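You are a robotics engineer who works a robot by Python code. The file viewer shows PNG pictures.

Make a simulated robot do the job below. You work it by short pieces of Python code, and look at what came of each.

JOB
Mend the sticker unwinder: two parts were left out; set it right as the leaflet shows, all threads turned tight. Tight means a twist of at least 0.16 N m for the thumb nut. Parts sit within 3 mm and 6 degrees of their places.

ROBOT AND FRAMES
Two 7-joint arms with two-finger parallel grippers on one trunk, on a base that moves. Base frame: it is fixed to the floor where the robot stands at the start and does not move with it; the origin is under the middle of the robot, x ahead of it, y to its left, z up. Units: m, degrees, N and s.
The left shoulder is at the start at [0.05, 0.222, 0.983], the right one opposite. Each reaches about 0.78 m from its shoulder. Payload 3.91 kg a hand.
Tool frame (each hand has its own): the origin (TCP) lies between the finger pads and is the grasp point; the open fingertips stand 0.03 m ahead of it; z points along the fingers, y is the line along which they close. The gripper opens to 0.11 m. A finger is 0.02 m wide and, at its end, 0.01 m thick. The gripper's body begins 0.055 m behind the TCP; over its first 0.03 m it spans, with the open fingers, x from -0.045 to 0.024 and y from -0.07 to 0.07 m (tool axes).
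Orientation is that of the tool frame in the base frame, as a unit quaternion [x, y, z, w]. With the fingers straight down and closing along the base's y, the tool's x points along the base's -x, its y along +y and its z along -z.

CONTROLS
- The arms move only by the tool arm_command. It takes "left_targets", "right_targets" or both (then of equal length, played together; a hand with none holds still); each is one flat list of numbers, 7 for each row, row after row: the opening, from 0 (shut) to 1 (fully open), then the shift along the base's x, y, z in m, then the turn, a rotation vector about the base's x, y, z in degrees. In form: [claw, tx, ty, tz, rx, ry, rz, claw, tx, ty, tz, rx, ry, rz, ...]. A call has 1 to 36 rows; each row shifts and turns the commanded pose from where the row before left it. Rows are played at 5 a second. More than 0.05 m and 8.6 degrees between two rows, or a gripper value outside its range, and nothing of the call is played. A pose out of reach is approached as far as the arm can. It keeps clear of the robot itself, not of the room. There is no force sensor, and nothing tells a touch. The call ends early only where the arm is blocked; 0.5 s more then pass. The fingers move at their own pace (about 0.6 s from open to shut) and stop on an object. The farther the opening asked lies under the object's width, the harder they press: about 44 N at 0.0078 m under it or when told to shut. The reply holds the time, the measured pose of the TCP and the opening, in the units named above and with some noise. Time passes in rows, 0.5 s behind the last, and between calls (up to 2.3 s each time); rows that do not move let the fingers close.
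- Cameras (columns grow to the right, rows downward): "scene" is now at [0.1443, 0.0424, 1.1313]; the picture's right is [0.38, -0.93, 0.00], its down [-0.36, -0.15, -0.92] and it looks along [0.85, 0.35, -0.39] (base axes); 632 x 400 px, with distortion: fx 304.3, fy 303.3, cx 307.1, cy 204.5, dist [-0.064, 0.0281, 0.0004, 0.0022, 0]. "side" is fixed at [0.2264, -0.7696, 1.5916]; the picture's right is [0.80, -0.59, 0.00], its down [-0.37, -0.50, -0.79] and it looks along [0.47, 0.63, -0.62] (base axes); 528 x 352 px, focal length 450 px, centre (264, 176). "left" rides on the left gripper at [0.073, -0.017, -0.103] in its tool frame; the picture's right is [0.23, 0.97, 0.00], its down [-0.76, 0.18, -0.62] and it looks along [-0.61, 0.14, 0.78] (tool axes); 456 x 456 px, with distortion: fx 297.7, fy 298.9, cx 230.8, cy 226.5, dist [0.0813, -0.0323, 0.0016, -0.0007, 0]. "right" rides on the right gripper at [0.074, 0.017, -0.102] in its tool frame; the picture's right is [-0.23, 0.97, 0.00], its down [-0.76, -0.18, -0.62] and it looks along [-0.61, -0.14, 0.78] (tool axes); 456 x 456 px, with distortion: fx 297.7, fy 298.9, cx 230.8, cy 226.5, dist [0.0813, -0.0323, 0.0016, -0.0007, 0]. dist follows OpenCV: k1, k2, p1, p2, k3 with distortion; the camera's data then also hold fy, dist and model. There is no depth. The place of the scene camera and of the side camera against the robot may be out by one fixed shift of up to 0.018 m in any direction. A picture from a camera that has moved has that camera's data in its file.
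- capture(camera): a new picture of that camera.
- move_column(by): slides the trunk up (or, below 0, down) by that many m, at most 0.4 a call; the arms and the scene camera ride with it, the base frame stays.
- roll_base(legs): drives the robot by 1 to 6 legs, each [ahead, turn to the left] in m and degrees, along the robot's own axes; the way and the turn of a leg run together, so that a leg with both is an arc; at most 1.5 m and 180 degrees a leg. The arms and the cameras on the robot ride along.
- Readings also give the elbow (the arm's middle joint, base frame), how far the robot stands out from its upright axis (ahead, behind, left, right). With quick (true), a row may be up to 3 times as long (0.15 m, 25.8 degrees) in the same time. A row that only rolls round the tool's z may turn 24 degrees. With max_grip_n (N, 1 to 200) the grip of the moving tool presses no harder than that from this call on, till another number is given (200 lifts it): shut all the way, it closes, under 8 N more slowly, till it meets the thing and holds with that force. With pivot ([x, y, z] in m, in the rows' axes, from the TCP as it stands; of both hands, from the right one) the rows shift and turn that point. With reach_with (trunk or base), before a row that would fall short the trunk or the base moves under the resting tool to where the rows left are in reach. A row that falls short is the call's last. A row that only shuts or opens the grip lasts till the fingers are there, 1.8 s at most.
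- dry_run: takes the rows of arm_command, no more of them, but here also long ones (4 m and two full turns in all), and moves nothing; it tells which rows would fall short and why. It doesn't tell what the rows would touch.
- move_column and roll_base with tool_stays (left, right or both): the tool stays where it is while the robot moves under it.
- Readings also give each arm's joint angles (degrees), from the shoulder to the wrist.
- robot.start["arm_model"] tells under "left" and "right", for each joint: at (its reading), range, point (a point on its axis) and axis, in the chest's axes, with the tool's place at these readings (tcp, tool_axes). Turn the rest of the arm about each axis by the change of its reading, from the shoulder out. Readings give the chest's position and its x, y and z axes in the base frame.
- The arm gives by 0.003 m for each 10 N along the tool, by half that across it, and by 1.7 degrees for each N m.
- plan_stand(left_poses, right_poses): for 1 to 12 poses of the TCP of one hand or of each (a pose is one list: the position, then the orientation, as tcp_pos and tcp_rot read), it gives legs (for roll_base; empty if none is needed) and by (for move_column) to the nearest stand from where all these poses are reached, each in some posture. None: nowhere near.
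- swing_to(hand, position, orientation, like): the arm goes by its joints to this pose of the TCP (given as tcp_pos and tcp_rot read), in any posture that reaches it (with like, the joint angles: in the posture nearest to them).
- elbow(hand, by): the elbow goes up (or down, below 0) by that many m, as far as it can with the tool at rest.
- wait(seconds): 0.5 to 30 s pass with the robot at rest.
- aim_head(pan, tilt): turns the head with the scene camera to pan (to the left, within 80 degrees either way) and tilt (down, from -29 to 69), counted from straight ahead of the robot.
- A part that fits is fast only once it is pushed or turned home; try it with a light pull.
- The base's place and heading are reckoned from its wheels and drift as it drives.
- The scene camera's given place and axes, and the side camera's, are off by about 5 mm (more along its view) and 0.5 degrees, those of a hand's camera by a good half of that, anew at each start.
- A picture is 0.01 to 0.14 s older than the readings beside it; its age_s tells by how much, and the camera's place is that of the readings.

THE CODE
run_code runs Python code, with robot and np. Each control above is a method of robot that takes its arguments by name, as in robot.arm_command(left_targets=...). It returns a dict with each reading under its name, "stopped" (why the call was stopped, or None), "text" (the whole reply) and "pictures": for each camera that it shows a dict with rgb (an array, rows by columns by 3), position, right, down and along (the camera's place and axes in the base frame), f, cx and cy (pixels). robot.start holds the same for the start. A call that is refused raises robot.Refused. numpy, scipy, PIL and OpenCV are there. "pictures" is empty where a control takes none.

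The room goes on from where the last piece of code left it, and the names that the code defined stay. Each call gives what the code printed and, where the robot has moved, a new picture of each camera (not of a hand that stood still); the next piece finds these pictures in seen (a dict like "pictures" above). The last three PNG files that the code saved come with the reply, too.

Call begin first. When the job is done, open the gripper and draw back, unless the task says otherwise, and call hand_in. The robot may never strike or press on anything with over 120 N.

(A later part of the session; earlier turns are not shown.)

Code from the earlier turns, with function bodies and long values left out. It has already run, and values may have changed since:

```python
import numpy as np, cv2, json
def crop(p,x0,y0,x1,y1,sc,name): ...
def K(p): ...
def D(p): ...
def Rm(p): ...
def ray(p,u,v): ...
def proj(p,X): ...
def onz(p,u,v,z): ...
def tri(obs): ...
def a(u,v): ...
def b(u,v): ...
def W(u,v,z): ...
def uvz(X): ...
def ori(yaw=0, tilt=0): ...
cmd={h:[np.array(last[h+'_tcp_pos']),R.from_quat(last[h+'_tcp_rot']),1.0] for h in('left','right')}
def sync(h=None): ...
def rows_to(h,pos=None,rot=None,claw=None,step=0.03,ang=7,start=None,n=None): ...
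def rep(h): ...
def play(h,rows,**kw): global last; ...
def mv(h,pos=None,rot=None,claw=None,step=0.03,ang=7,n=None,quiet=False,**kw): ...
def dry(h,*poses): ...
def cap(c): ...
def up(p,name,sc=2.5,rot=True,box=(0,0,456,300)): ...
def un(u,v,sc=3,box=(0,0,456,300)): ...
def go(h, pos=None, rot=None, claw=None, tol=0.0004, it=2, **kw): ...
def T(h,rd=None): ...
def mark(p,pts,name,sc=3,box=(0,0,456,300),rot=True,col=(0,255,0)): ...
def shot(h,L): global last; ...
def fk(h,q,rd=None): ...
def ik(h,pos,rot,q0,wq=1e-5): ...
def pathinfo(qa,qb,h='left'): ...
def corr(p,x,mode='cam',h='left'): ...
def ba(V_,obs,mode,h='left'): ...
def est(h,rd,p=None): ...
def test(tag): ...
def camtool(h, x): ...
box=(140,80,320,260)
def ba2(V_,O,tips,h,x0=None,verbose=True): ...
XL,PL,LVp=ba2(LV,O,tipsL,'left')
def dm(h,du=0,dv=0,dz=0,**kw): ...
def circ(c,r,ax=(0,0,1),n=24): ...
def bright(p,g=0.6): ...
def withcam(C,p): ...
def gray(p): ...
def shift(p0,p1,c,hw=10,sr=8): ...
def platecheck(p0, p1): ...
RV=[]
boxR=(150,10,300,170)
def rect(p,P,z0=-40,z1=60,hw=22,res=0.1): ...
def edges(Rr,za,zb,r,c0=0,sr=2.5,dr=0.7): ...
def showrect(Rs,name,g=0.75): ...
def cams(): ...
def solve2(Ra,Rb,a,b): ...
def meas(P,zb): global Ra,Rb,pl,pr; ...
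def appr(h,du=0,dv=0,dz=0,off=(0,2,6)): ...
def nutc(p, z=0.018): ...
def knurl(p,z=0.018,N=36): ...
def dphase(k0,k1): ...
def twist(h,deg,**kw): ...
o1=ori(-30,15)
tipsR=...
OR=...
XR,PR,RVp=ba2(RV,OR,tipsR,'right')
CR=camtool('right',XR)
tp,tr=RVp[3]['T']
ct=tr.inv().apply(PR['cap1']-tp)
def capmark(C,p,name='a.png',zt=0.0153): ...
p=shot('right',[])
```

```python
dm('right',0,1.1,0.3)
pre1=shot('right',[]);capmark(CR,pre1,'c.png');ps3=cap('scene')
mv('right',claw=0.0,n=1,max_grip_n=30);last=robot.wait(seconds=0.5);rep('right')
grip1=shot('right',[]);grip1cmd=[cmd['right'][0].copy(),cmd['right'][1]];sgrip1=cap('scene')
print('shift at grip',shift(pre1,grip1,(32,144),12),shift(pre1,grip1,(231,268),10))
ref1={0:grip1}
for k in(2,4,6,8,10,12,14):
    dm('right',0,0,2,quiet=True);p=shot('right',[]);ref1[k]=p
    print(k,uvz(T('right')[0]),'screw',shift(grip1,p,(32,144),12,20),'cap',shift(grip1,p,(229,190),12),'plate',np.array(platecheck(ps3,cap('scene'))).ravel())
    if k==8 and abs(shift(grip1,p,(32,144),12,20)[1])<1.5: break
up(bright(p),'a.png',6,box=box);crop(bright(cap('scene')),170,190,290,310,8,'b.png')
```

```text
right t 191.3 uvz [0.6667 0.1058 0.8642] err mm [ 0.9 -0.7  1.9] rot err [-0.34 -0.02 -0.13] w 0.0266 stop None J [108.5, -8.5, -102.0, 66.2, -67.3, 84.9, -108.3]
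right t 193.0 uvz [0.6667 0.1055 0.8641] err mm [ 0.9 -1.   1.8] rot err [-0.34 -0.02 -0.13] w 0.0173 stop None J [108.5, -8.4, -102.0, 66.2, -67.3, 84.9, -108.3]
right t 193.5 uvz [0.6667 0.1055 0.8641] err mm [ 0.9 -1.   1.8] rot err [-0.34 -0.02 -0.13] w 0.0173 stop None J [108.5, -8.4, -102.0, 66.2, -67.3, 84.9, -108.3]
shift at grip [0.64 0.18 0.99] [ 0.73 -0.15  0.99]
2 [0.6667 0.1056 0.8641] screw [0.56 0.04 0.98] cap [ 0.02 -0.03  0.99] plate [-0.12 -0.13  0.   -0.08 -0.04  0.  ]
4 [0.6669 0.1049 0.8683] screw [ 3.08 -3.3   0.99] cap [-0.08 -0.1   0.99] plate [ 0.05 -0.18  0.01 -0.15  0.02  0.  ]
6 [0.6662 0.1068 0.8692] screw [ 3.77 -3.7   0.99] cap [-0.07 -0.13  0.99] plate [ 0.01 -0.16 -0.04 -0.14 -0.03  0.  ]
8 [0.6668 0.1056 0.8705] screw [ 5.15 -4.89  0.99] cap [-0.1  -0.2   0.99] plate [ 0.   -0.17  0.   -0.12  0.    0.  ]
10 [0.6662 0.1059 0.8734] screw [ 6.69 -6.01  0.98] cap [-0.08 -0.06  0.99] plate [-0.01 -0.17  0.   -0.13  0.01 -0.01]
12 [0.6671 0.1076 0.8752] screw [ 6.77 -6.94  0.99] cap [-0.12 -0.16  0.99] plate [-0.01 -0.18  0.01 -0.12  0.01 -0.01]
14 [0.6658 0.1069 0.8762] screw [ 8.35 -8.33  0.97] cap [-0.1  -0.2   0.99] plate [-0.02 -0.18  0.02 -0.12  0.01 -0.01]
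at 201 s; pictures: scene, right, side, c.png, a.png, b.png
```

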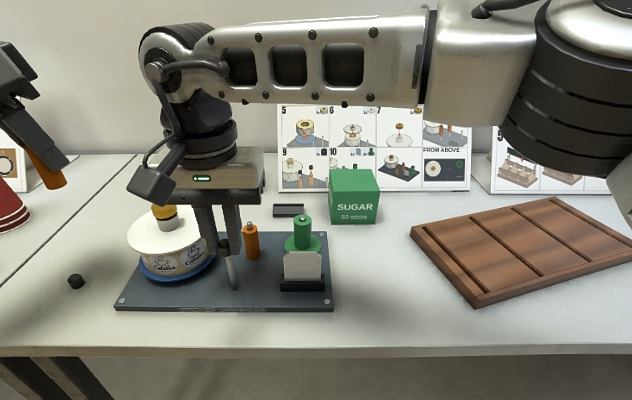

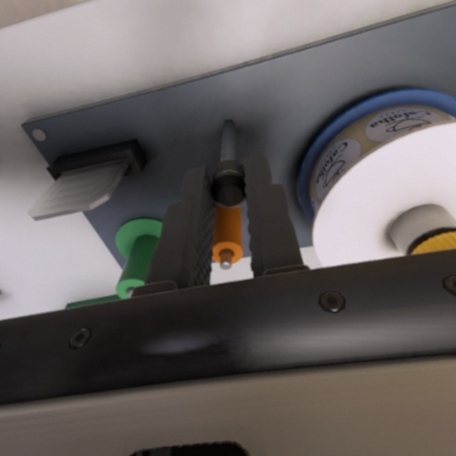

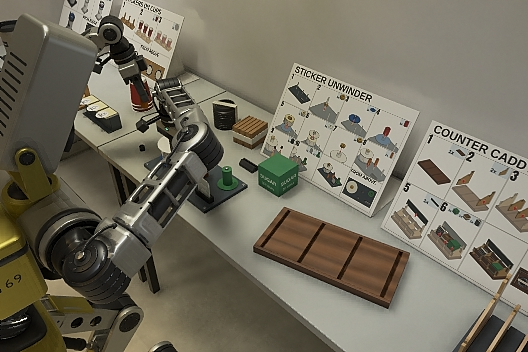

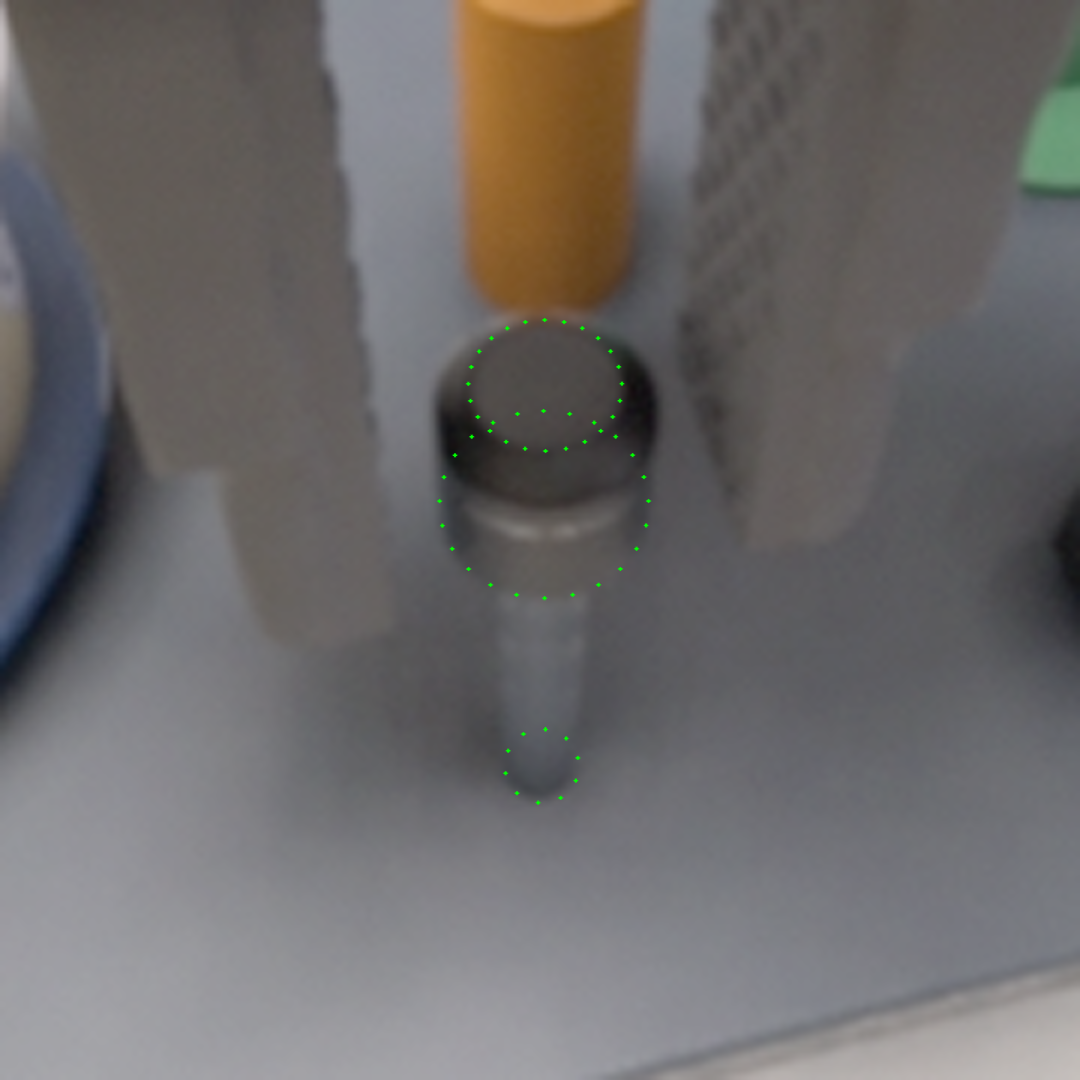

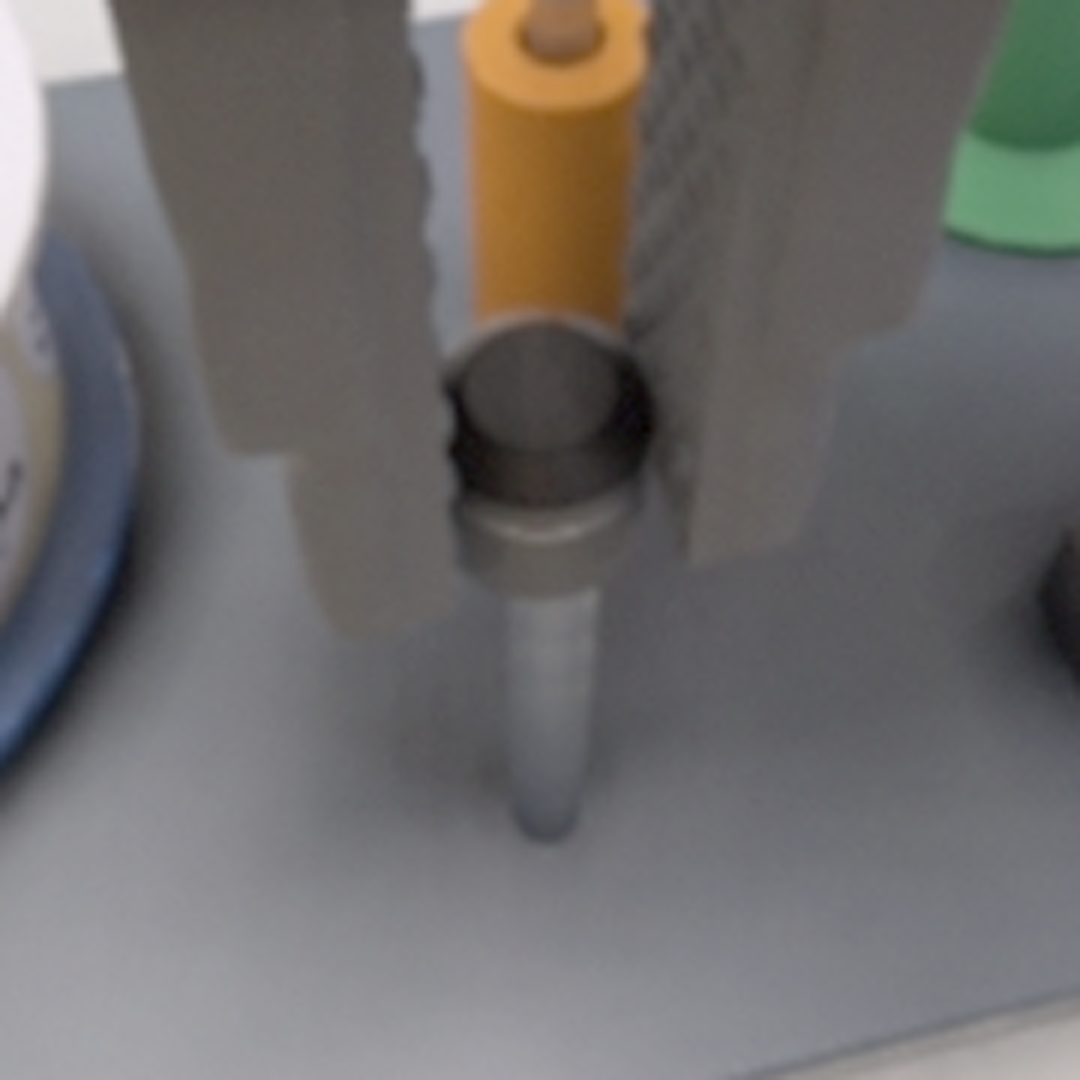

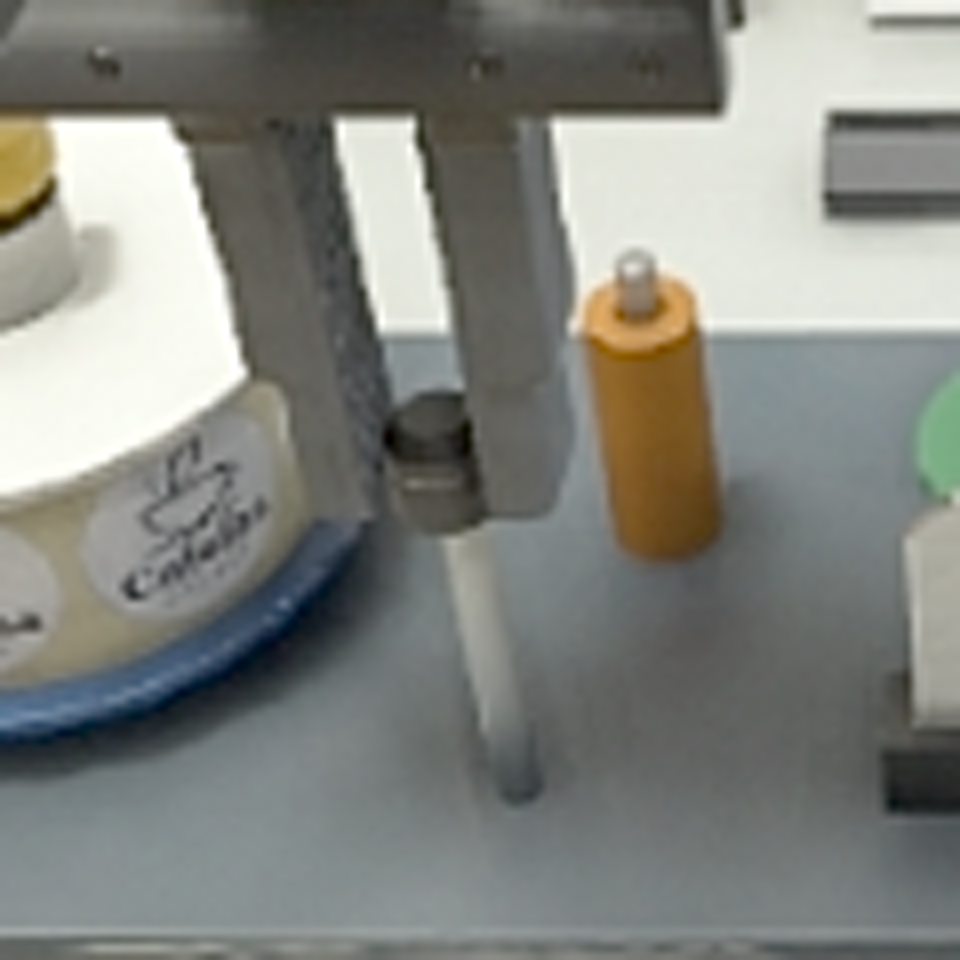

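```python
dm('right',0,0,20,step=0.008);p=shot('right',RV);up(bright(p),'a.png',6,box=box)
capcmd1=[cmd['right'][0].copy(),cmd['right'][1]]
mv('right',W(0.667,0.07,0.97),ori(0,0))
P1=W(0.667,0.1053,0.838);P2=W(0.7333,0.088,0.838)
for yaw in(40,50,60,70):
    dr=np.array([np.cos(np.radians(yaw)),np.sin(np.radians(yaw))]);ps_=P1+W(*(-0.16*dr),0.135)
    q,e=ik('right',ps_,ori(yaw,42),np.array(last['right_joint angles']));print(yaw,uvz(ps_),q.round(0),round(e,4));dry('right',(ps_,ori(yaw,42)))
```

```text
right t 202.1 uvz [0.6651 0.1063 0.8981] err mm [-0.6 -0.2  1.8] rot err [-0.35  0.09 -0.13] w 0.0173 stop None J [111.4, -8.9, -99.4, 63.8, -65.5, 88.8, -109.3]
right t 203.6 uvz [0.666  0.0707 0.9715] err mm [-1.   0.7  1.5] rot err [-0.35  0.09 -0.13] w 0.0173 stop None J [117.7, -3.1, -94.7, 64.6, -62.3, 96.7, -111.9]
40 [0.5444 0.0025 0.973 ] [ 116.   31.  -79.  136.  -97.   75. -107.] 0.0
every row is in reach
50 [ 0.5642 -0.0173  0.973 ] [ 112.   41.  -80.  135.  -92.   67. -128.] 0.0
every row is in reach
60 [ 0.587  -0.0333  0.973 ] [ 108.   46.  -79.  129.  -84.   62. -150.] 0.0
every row is in reach
70 [ 0.6123 -0.0451  0.973 ] [ 100.   48.  -74.  121.  -77.   65. -172.] 0.0
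every row is in reach
at 204 s; pictures: scene, right, side, a.png
```

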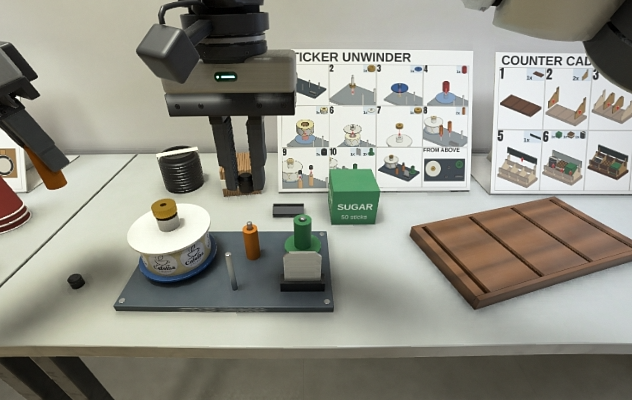

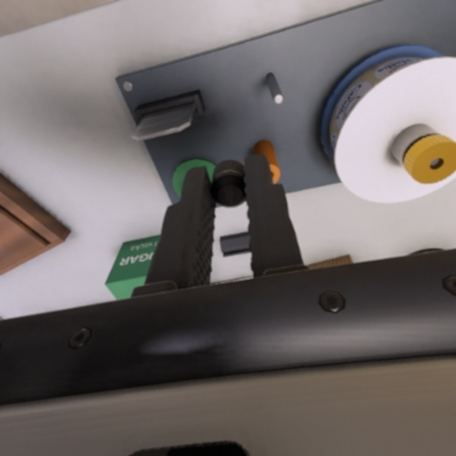

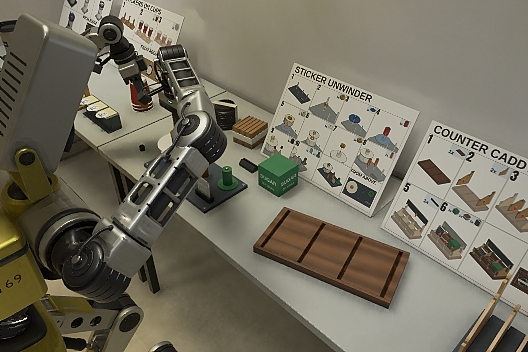

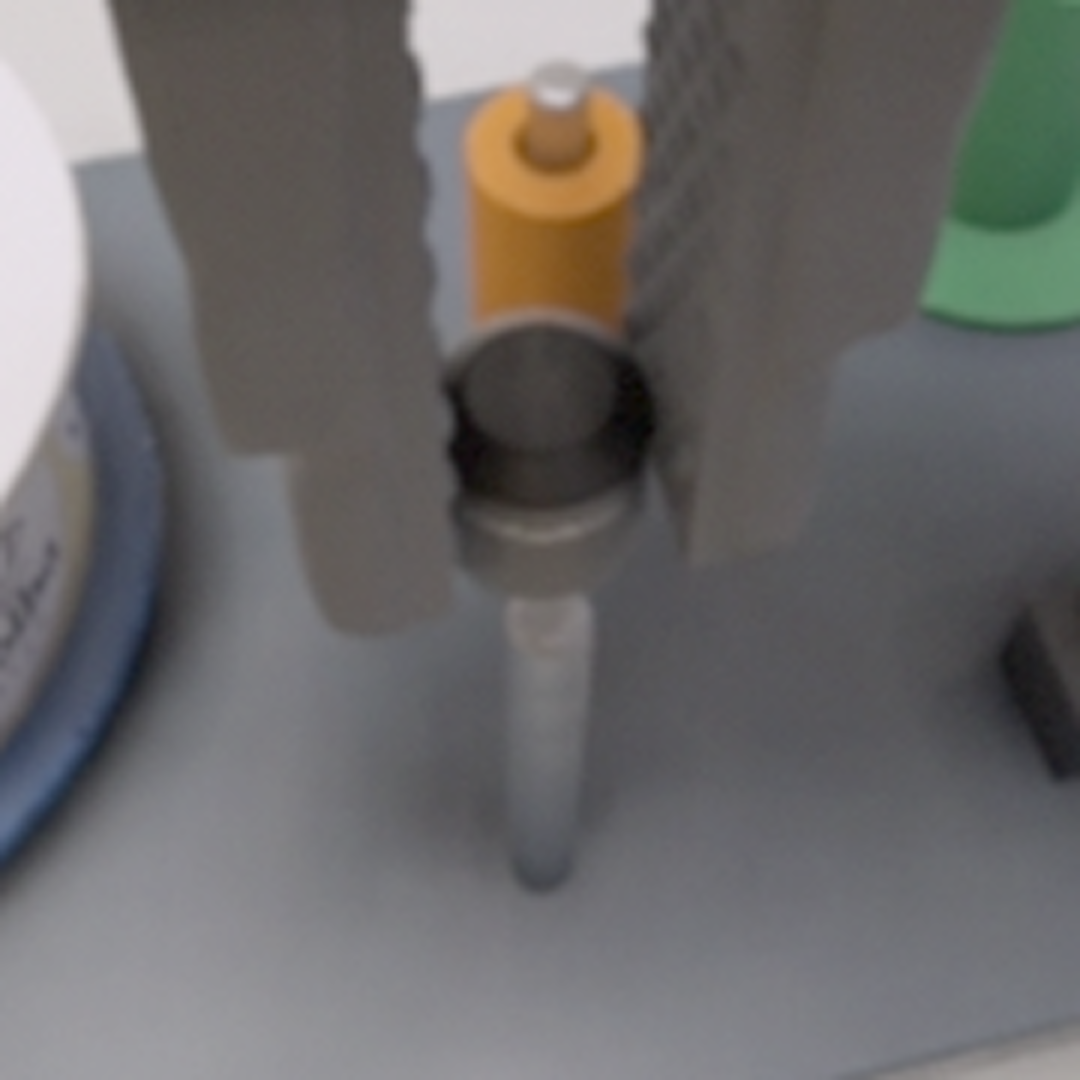

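```python
RVIEW=(W(0.587,-0.033,0.965),ori(60,40))
mv('right',*RVIEW)
mv('left',P1+W(0,0,0.135),o1)
mv('left',P1+W(0,0,0.070),o1,step=0.012)
def cams():
    global last
    last=robot.wait(seconds=0.5)
    return corr(cap('left'),XL,'cam'),corr(cap('right'),XR,'cam','right')
pa_,pb_=cams();Ra=rect(pa_,P1);Rb=rect(pb_,P1);showrect([Ra,Rb],'a.png')
for Rr in(Ra,Rb):
    print(uvz(Rr['e']),'post',[edges(Rr,z-4,z,4) for z in(-4,-10,-16,-22,-28)],'roller',[edges(Rr,z,z+3,11,sr=3.5) for z in(15,18,21,24,27)])
```

```text
right t 206.3 uvz [ 0.5869 -0.0345  0.9657] err mm [-0.1 -1.5  0.7] rot err [ 0.05 -0.41  0.02] w 0.0173 stop None J [112.0, 45.7, -84.1, 129.3, -83.4, 60.9, -150.1]
left t 208.3 uvz [0.6666 0.1064 0.9732] err mm [-0.4  1.1  0.2] rot err [-0.02 -0.1   0.2 ] w 0.0214 stop None J [105.7, 36.4, -76.1, 103.5, 98.5, -97.6, 39.8]
left t 210.0 uvz [0.6654 0.105  0.9084] err mm [-1.6 -0.3  0.4] rot err [-0.16 -0.3   0.08] w 0.0214 stop None J [99.1, 39.0, -80.3, 110.0, 91.9, -90.7, 41.9]
[-0.3665 -0.9304  0.    ] post [(1.35, 4.15), (2.1, 3.3), (2.1, 3.3), (2.2, 3.3), (2.0, 3.3)] roller [(1.35, 11.25), (1.05, 11.55), (1.05, 11.65), (1.05, 11.65), (1.15, 11.65)]
[ 0.8336 -0.5524  0.    ] post [(1.5, 4.0), (1.55, 4.25), (1.75, 4.45), (1.7, 4.7), (1.6, 4.4)] roller [(-0.55, 10.75), (-0.5, 10.6), (-0.3, 10.6), (-0.55, 10.55), (-0.7, 10.6)]
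at 210 s; pictures: scene, right, left, side, a.png
```

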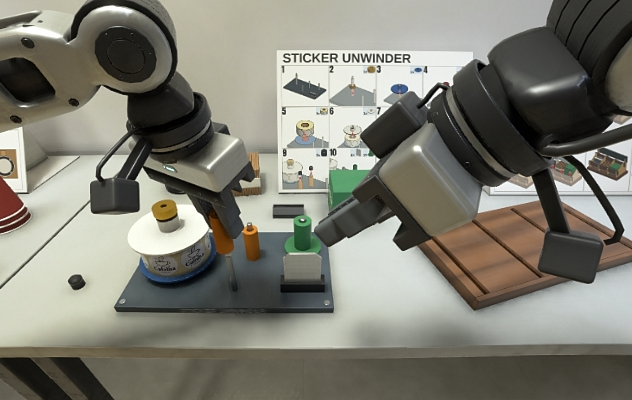

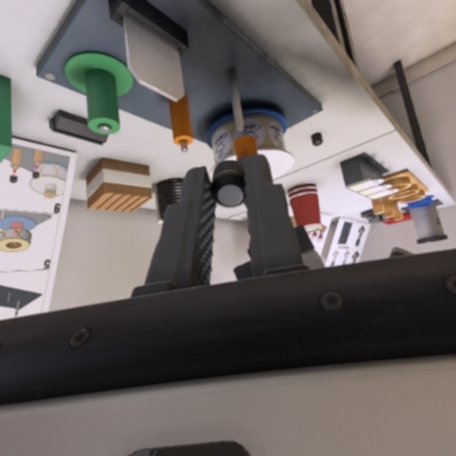

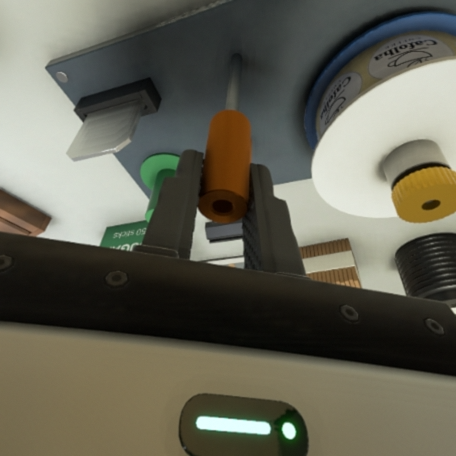

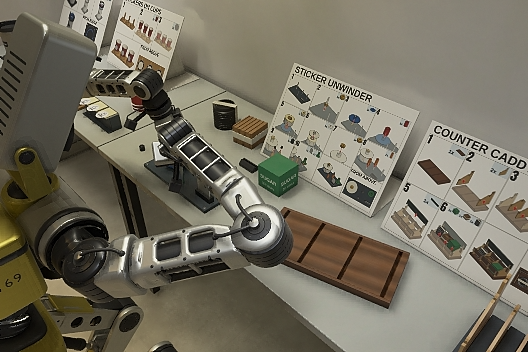

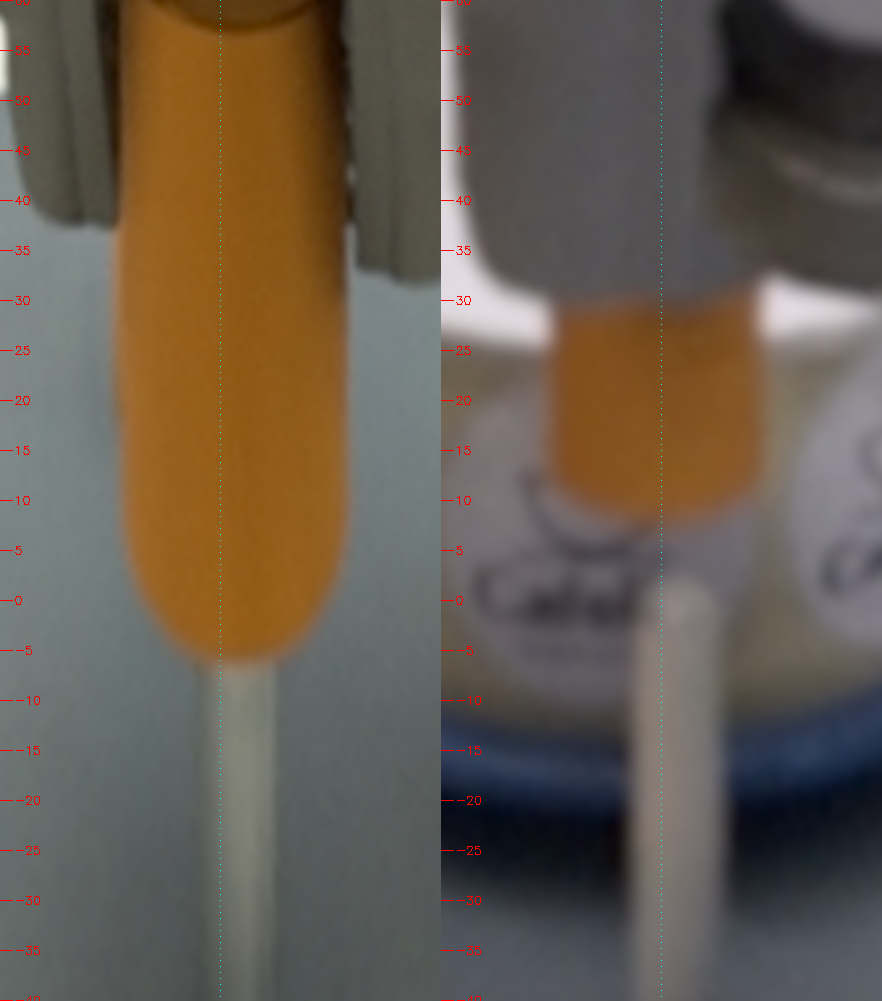

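```python
def meas(P,zb,r=11,pz=(-20,-24,-28),pzb=(-10,-14,-18),za=(0,3,6),zbb=(1,3,5)):
    global Ra,Rb,pa_,pb_
    pa_,pb_=cams();Ra=rect(pa_,P);Rb=rect(pb_,P);showrect([Ra,Rb],'a.png');out=[]
    for Rr,zz,pp in((Ra,za,pz),(Rb,zbb,pzb)):
        po=[edges(Rr,z-4,z,4.05,sr=3.5,dr=0.15) for z in pp];ro=[edges(Rr,zb+z,zb+z+2.5,r,sr=4,dr=0.3) for z in zz]
        print('post',po,'part',ro);out.append(np.median([x[0] for x in po])-np.median([x[0] for x in ro]))
    d=solve2(Ra,Rb,*out);print('need',np.round(out,2),'-> du,dv',d);return d
d=solve2(Ra,Rb,-0.1,2.0);print(d)
dm('left',d[0],d[1],-8.5,step=0.004);d=meas(P1,5);showrect([Ra,Rb],'b.png')
dm('left',0.7*d[0],0.7*d[1],-3,n=2);d=meas(P1,2)
```

```text
[ 1.9591 -0.6642]
left t 211.5 uvz [0.6674 0.1047 0.9006] err mm [-1.5  0.1  1.1] rot err [-0.14 -0.19  0.08] w 0.0214 stop None J [98.1, 39.1, -80.8, 110.2, 90.8, -89.8, 41.8]
post [(0.05, 4.05), (-0.25, 4.15), (-0.3, 4.2)] part [(-0.2, 11.1), (-0.25, 11.05), (-0.25, 11.15)]
post [(1.6, 4.2), (1.7, 4.2), (1.7, 4.2)] part [(1.1, 10.7), (1.1, 10.9), (1.1, 10.8)]
need [0.  0.6] -> du,dv [ 0.5657 -0.2326]
left t 212.7 uvz [0.6682 0.1053 0.8978] err mm [-1.1  0.8  1.3] rot err [-0.16 -0.3   0.08] w 0.0214 stop None J [97.9, 39.1, -81.0, 110.0, 90.5, -89.6, 41.7]
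post [(1.15, 4.15), (1.7, 3.9), (1.25, 4.15)] part [(0.65, 11.05), (0.6, 11.0), (0.65, 10.95)]
post [(1.6, 4.2), (1.7, 4.2), (1.62, 4.2)] part [(1.75, 10.95), (1.8, 10.7), (1.8, 10.7)]
need [ 0.6  -0.18] -> du,dv [-0.5086 -0.4418]
at 213 s; pictures: scene, left, side, b.png, a.png
```

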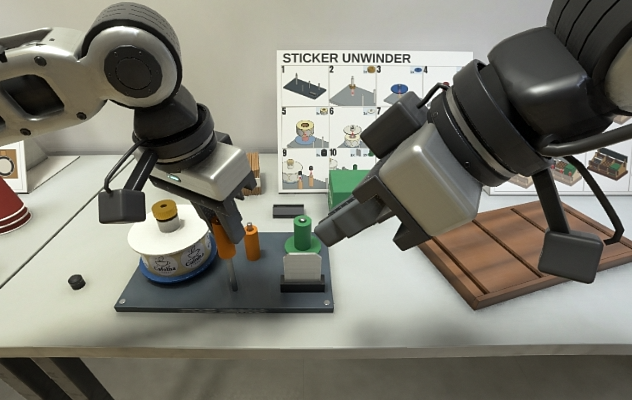

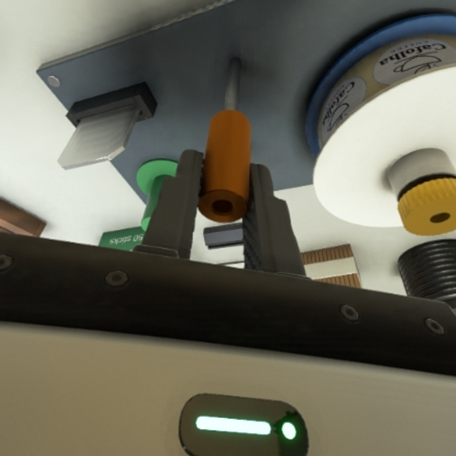

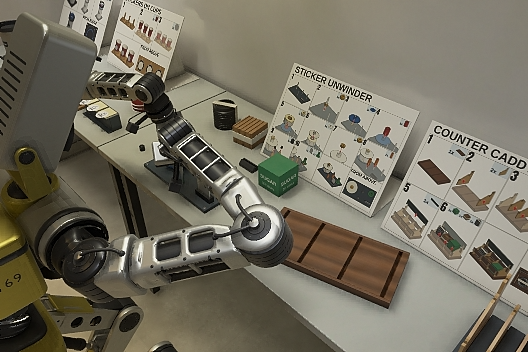

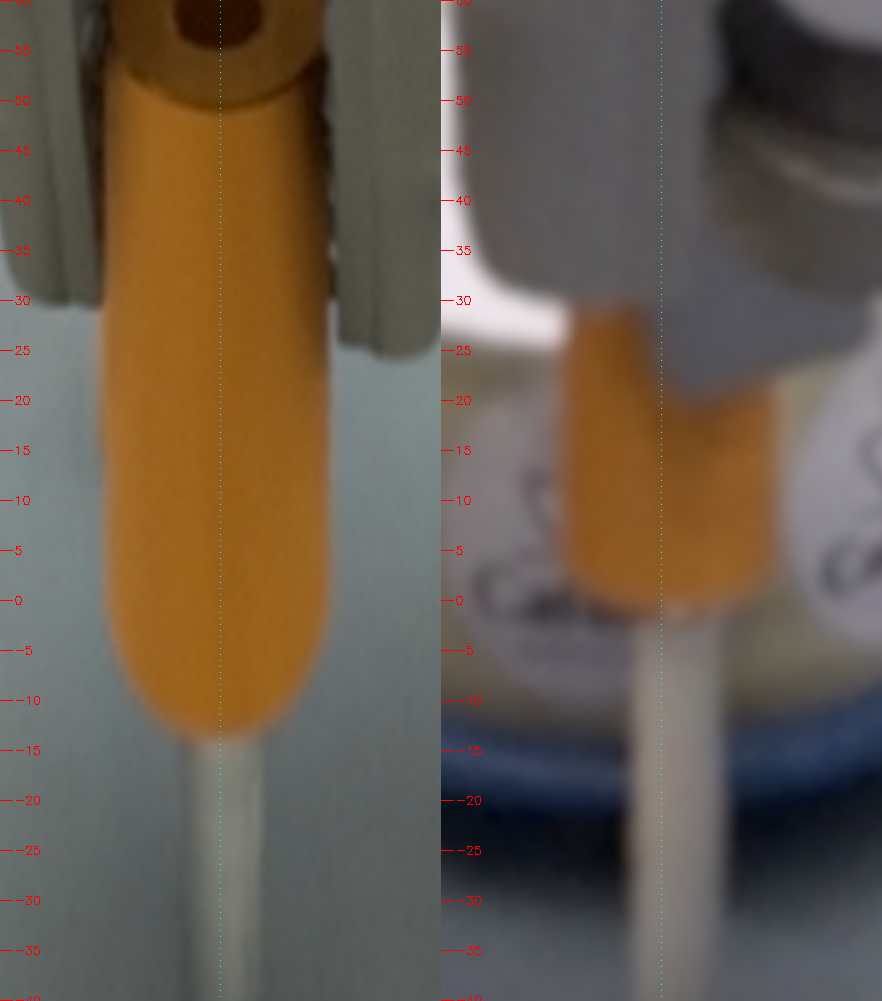

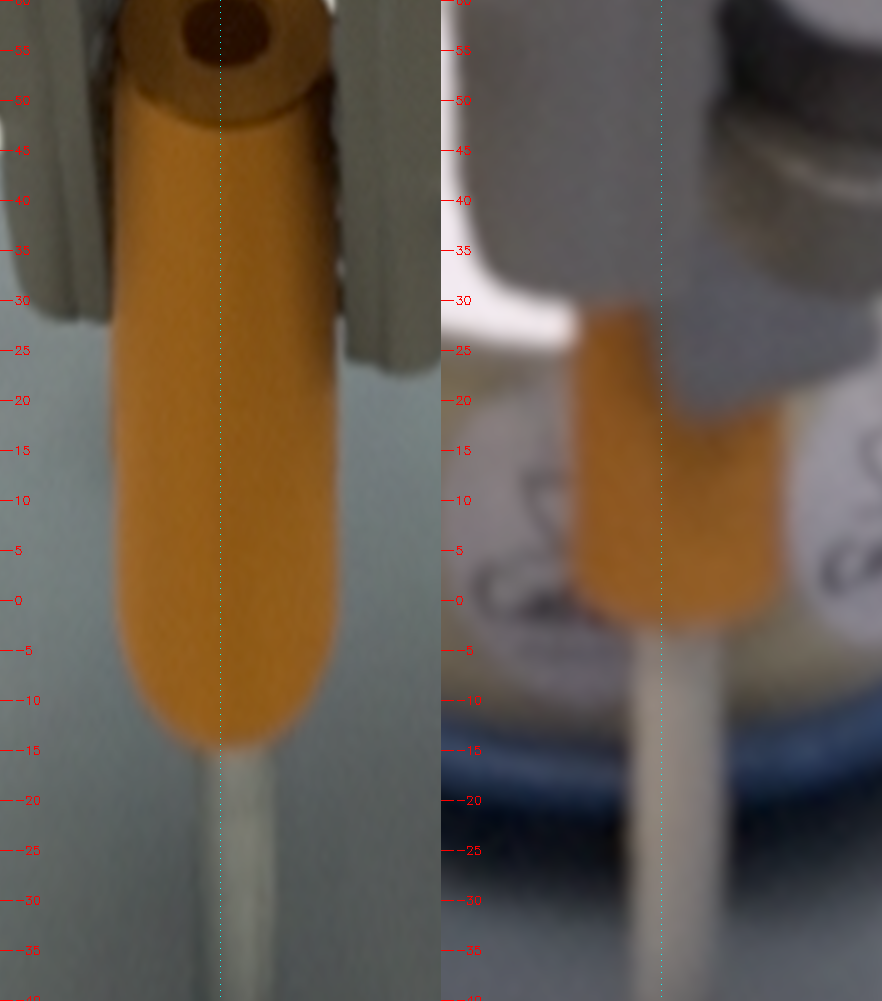

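```python
pl0=pa_
dm('left',-0.3,-0.35,-3.5,n=3);d=meas(P1,-1,pz=(-22,-26,-30));showrect([Ra,Rb],'b.png');print('in hand',shift(pl0,pa_,(222,207),14))
dm('left',0,0,-4,n=3);d=meas(P1,-5,pz=(-26,-30,-34),pzb=(-14,-18,-22));print('in hand',shift(pl0,pa_,(222,207),14))
```

```text
left t 214.1 uvz [0.6682 0.1046 0.8946] err mm [-0.8  0.5  1.6] rot err [-0.12 -0.08  0.08] w 0.0214 stop None J [97.4, 39.1, -81.2, 110.3, 90.0, -89.2, 41.8]
post [(-0.5, 4.2), (-0.5, 4.1), (-0.4, 4.0)] part [(-0.9, 11.0), (-0.9, 10.9), (-0.9, 10.9)]
post [(1.7, 4.2), (1.6, 4.2), (1.7, 4.2)] part [(2.05, 11.15), (2.1, 10.9), (1.95, 10.85)]
need [ 0.4  -0.35] -> du,dv [-0.5526 -0.2003]
in hand [-0.06 -0.02  1.  ]
left t 215.7 uvz [0.6681 0.1031 0.8894] err mm [-0.9 -1.   0.4] rot err [-0.05 -0.33  0.1 ] w 0.0214 stop None J [96.9, 39.2, -81.5, 110.9, 89.3, -88.9, 42.3]
post [(1.95, 4.15), (1.7, 4.1), (1.8, 4.0)] part [(2.2, 11.0), (2.25, 10.95), (2.25, 10.95)]
post [(1.6, 4.2), (1.7, 4.2), (1.6, 4.2)] part [(1.05, 11.15), (0.6, 11.3), (1.4, 11.0)]
need [-0.45  0.55] -> du,dv [0.7818 0.184 ]
in hand [-0.13 -0.07  1.  ]
at 216 s; pictures: scene, left, side, b.png, a.png
```

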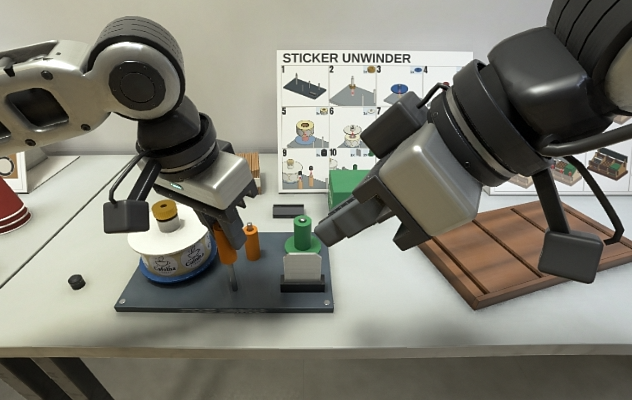

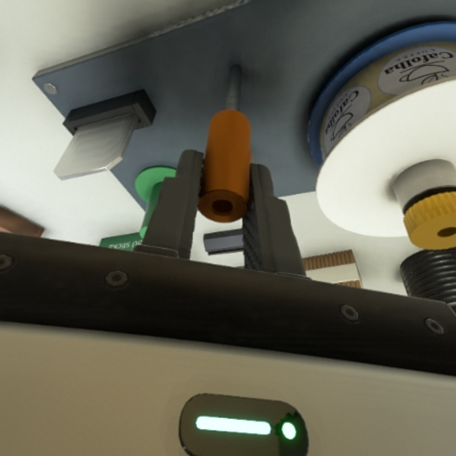

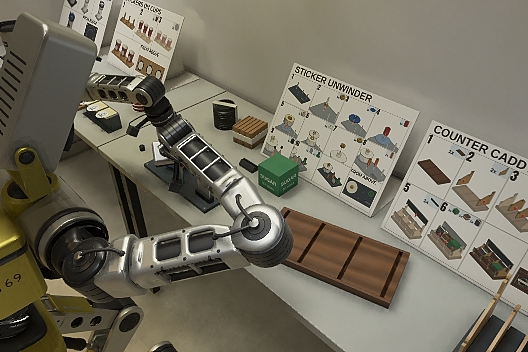

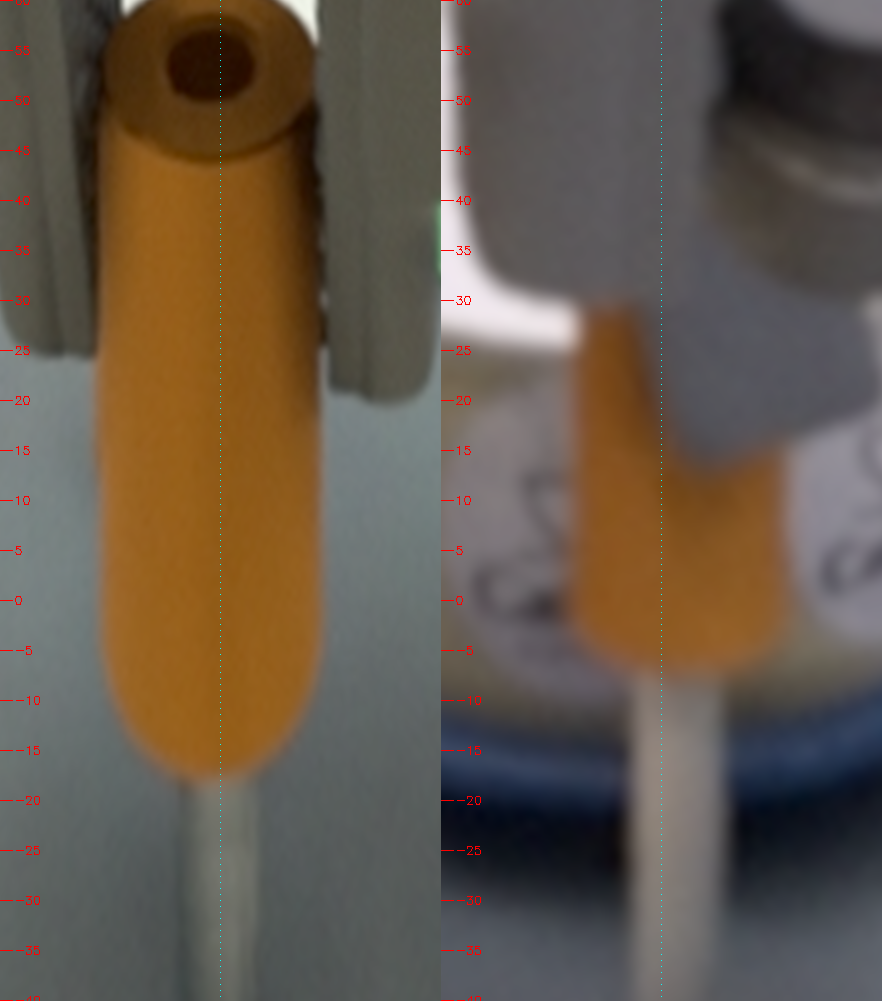

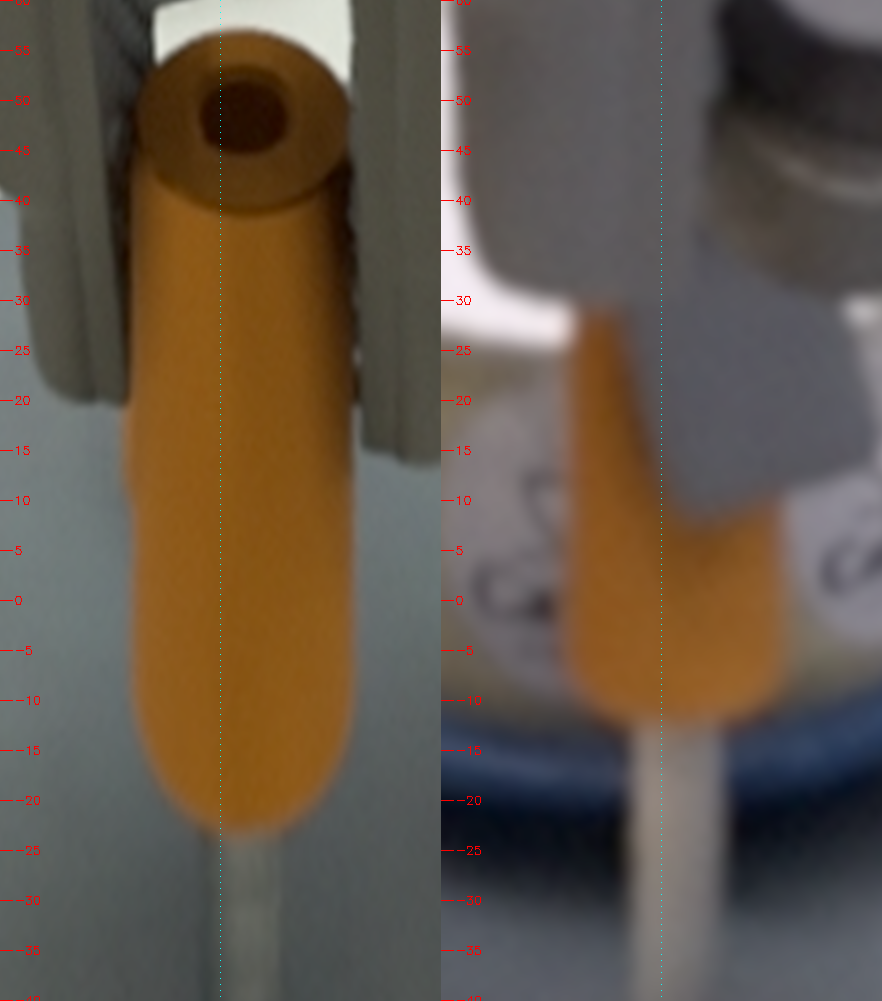

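```python
dm('left',0,0,-30,step=0.003,max_grip_n=6);p=cap('left');print('in hand',shift(pl0,p,(222,207),14))
dm('left',0,0,-32,step=0.003);p=cap('left');print('in hand',shift(pl0,p,(228,122),14))
up(bright(p,0.7),'a.png',5,box=(120,60,330,270))
mv('left',claw=0.31,n=1);last=robot.wait(seconds=0.5)
p=cap('left');up(bright(p,0.7),'b.png',5,box=(120,60,330,270))
dm('left',0,0,90,step=0.012)
up(bright(cap('right'),0.8),'c.png',5,box=(100,20,330,190))
```

```text
left t 218.6 uvz [0.6686 0.1037 0.8601] err mm [-0.4 -0.4  1.1] rot err [ 0.07 -0.23  0.22] w 0.0219 stop None J [93.8, 39.6, -83.2, 112.1, 85.7, -86.4, 42.9]
in hand [-0.22  0.42  0.91]
left t 221.3 uvz [0.6671 0.1052 0.829 ] err mm [-1.9  1.   2. ] rot err [-0.15 -0.19  0.19] w 0.0219 stop None J [90.1, 40.3, -85.2, 113.1, 81.6, -83.4, 43.2]
in hand [-8.  8.  0.]
left t 221.8 uvz [0.6671 0.1052 0.8288] err mm [-1.9  1.   1.8] rot err [-0.15 -0.19  0.19] w 0.034 stop None J [90.0, 40.3, -85.2, 113.1, 81.6, -83.4, 43.2]
left t 224.3 uvz [0.6689 0.1049 0.9159] err mm [-0.2  0.8 -1.1] rot err [-0.14 -0.08  0.3 ] w 0.034 stop None J [98.5, 38.3, -78.9, 108.8, 91.6, -91.9, 41.3]
at 224 s; pictures: scene, left, side, a.png, b.png, c.png
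```

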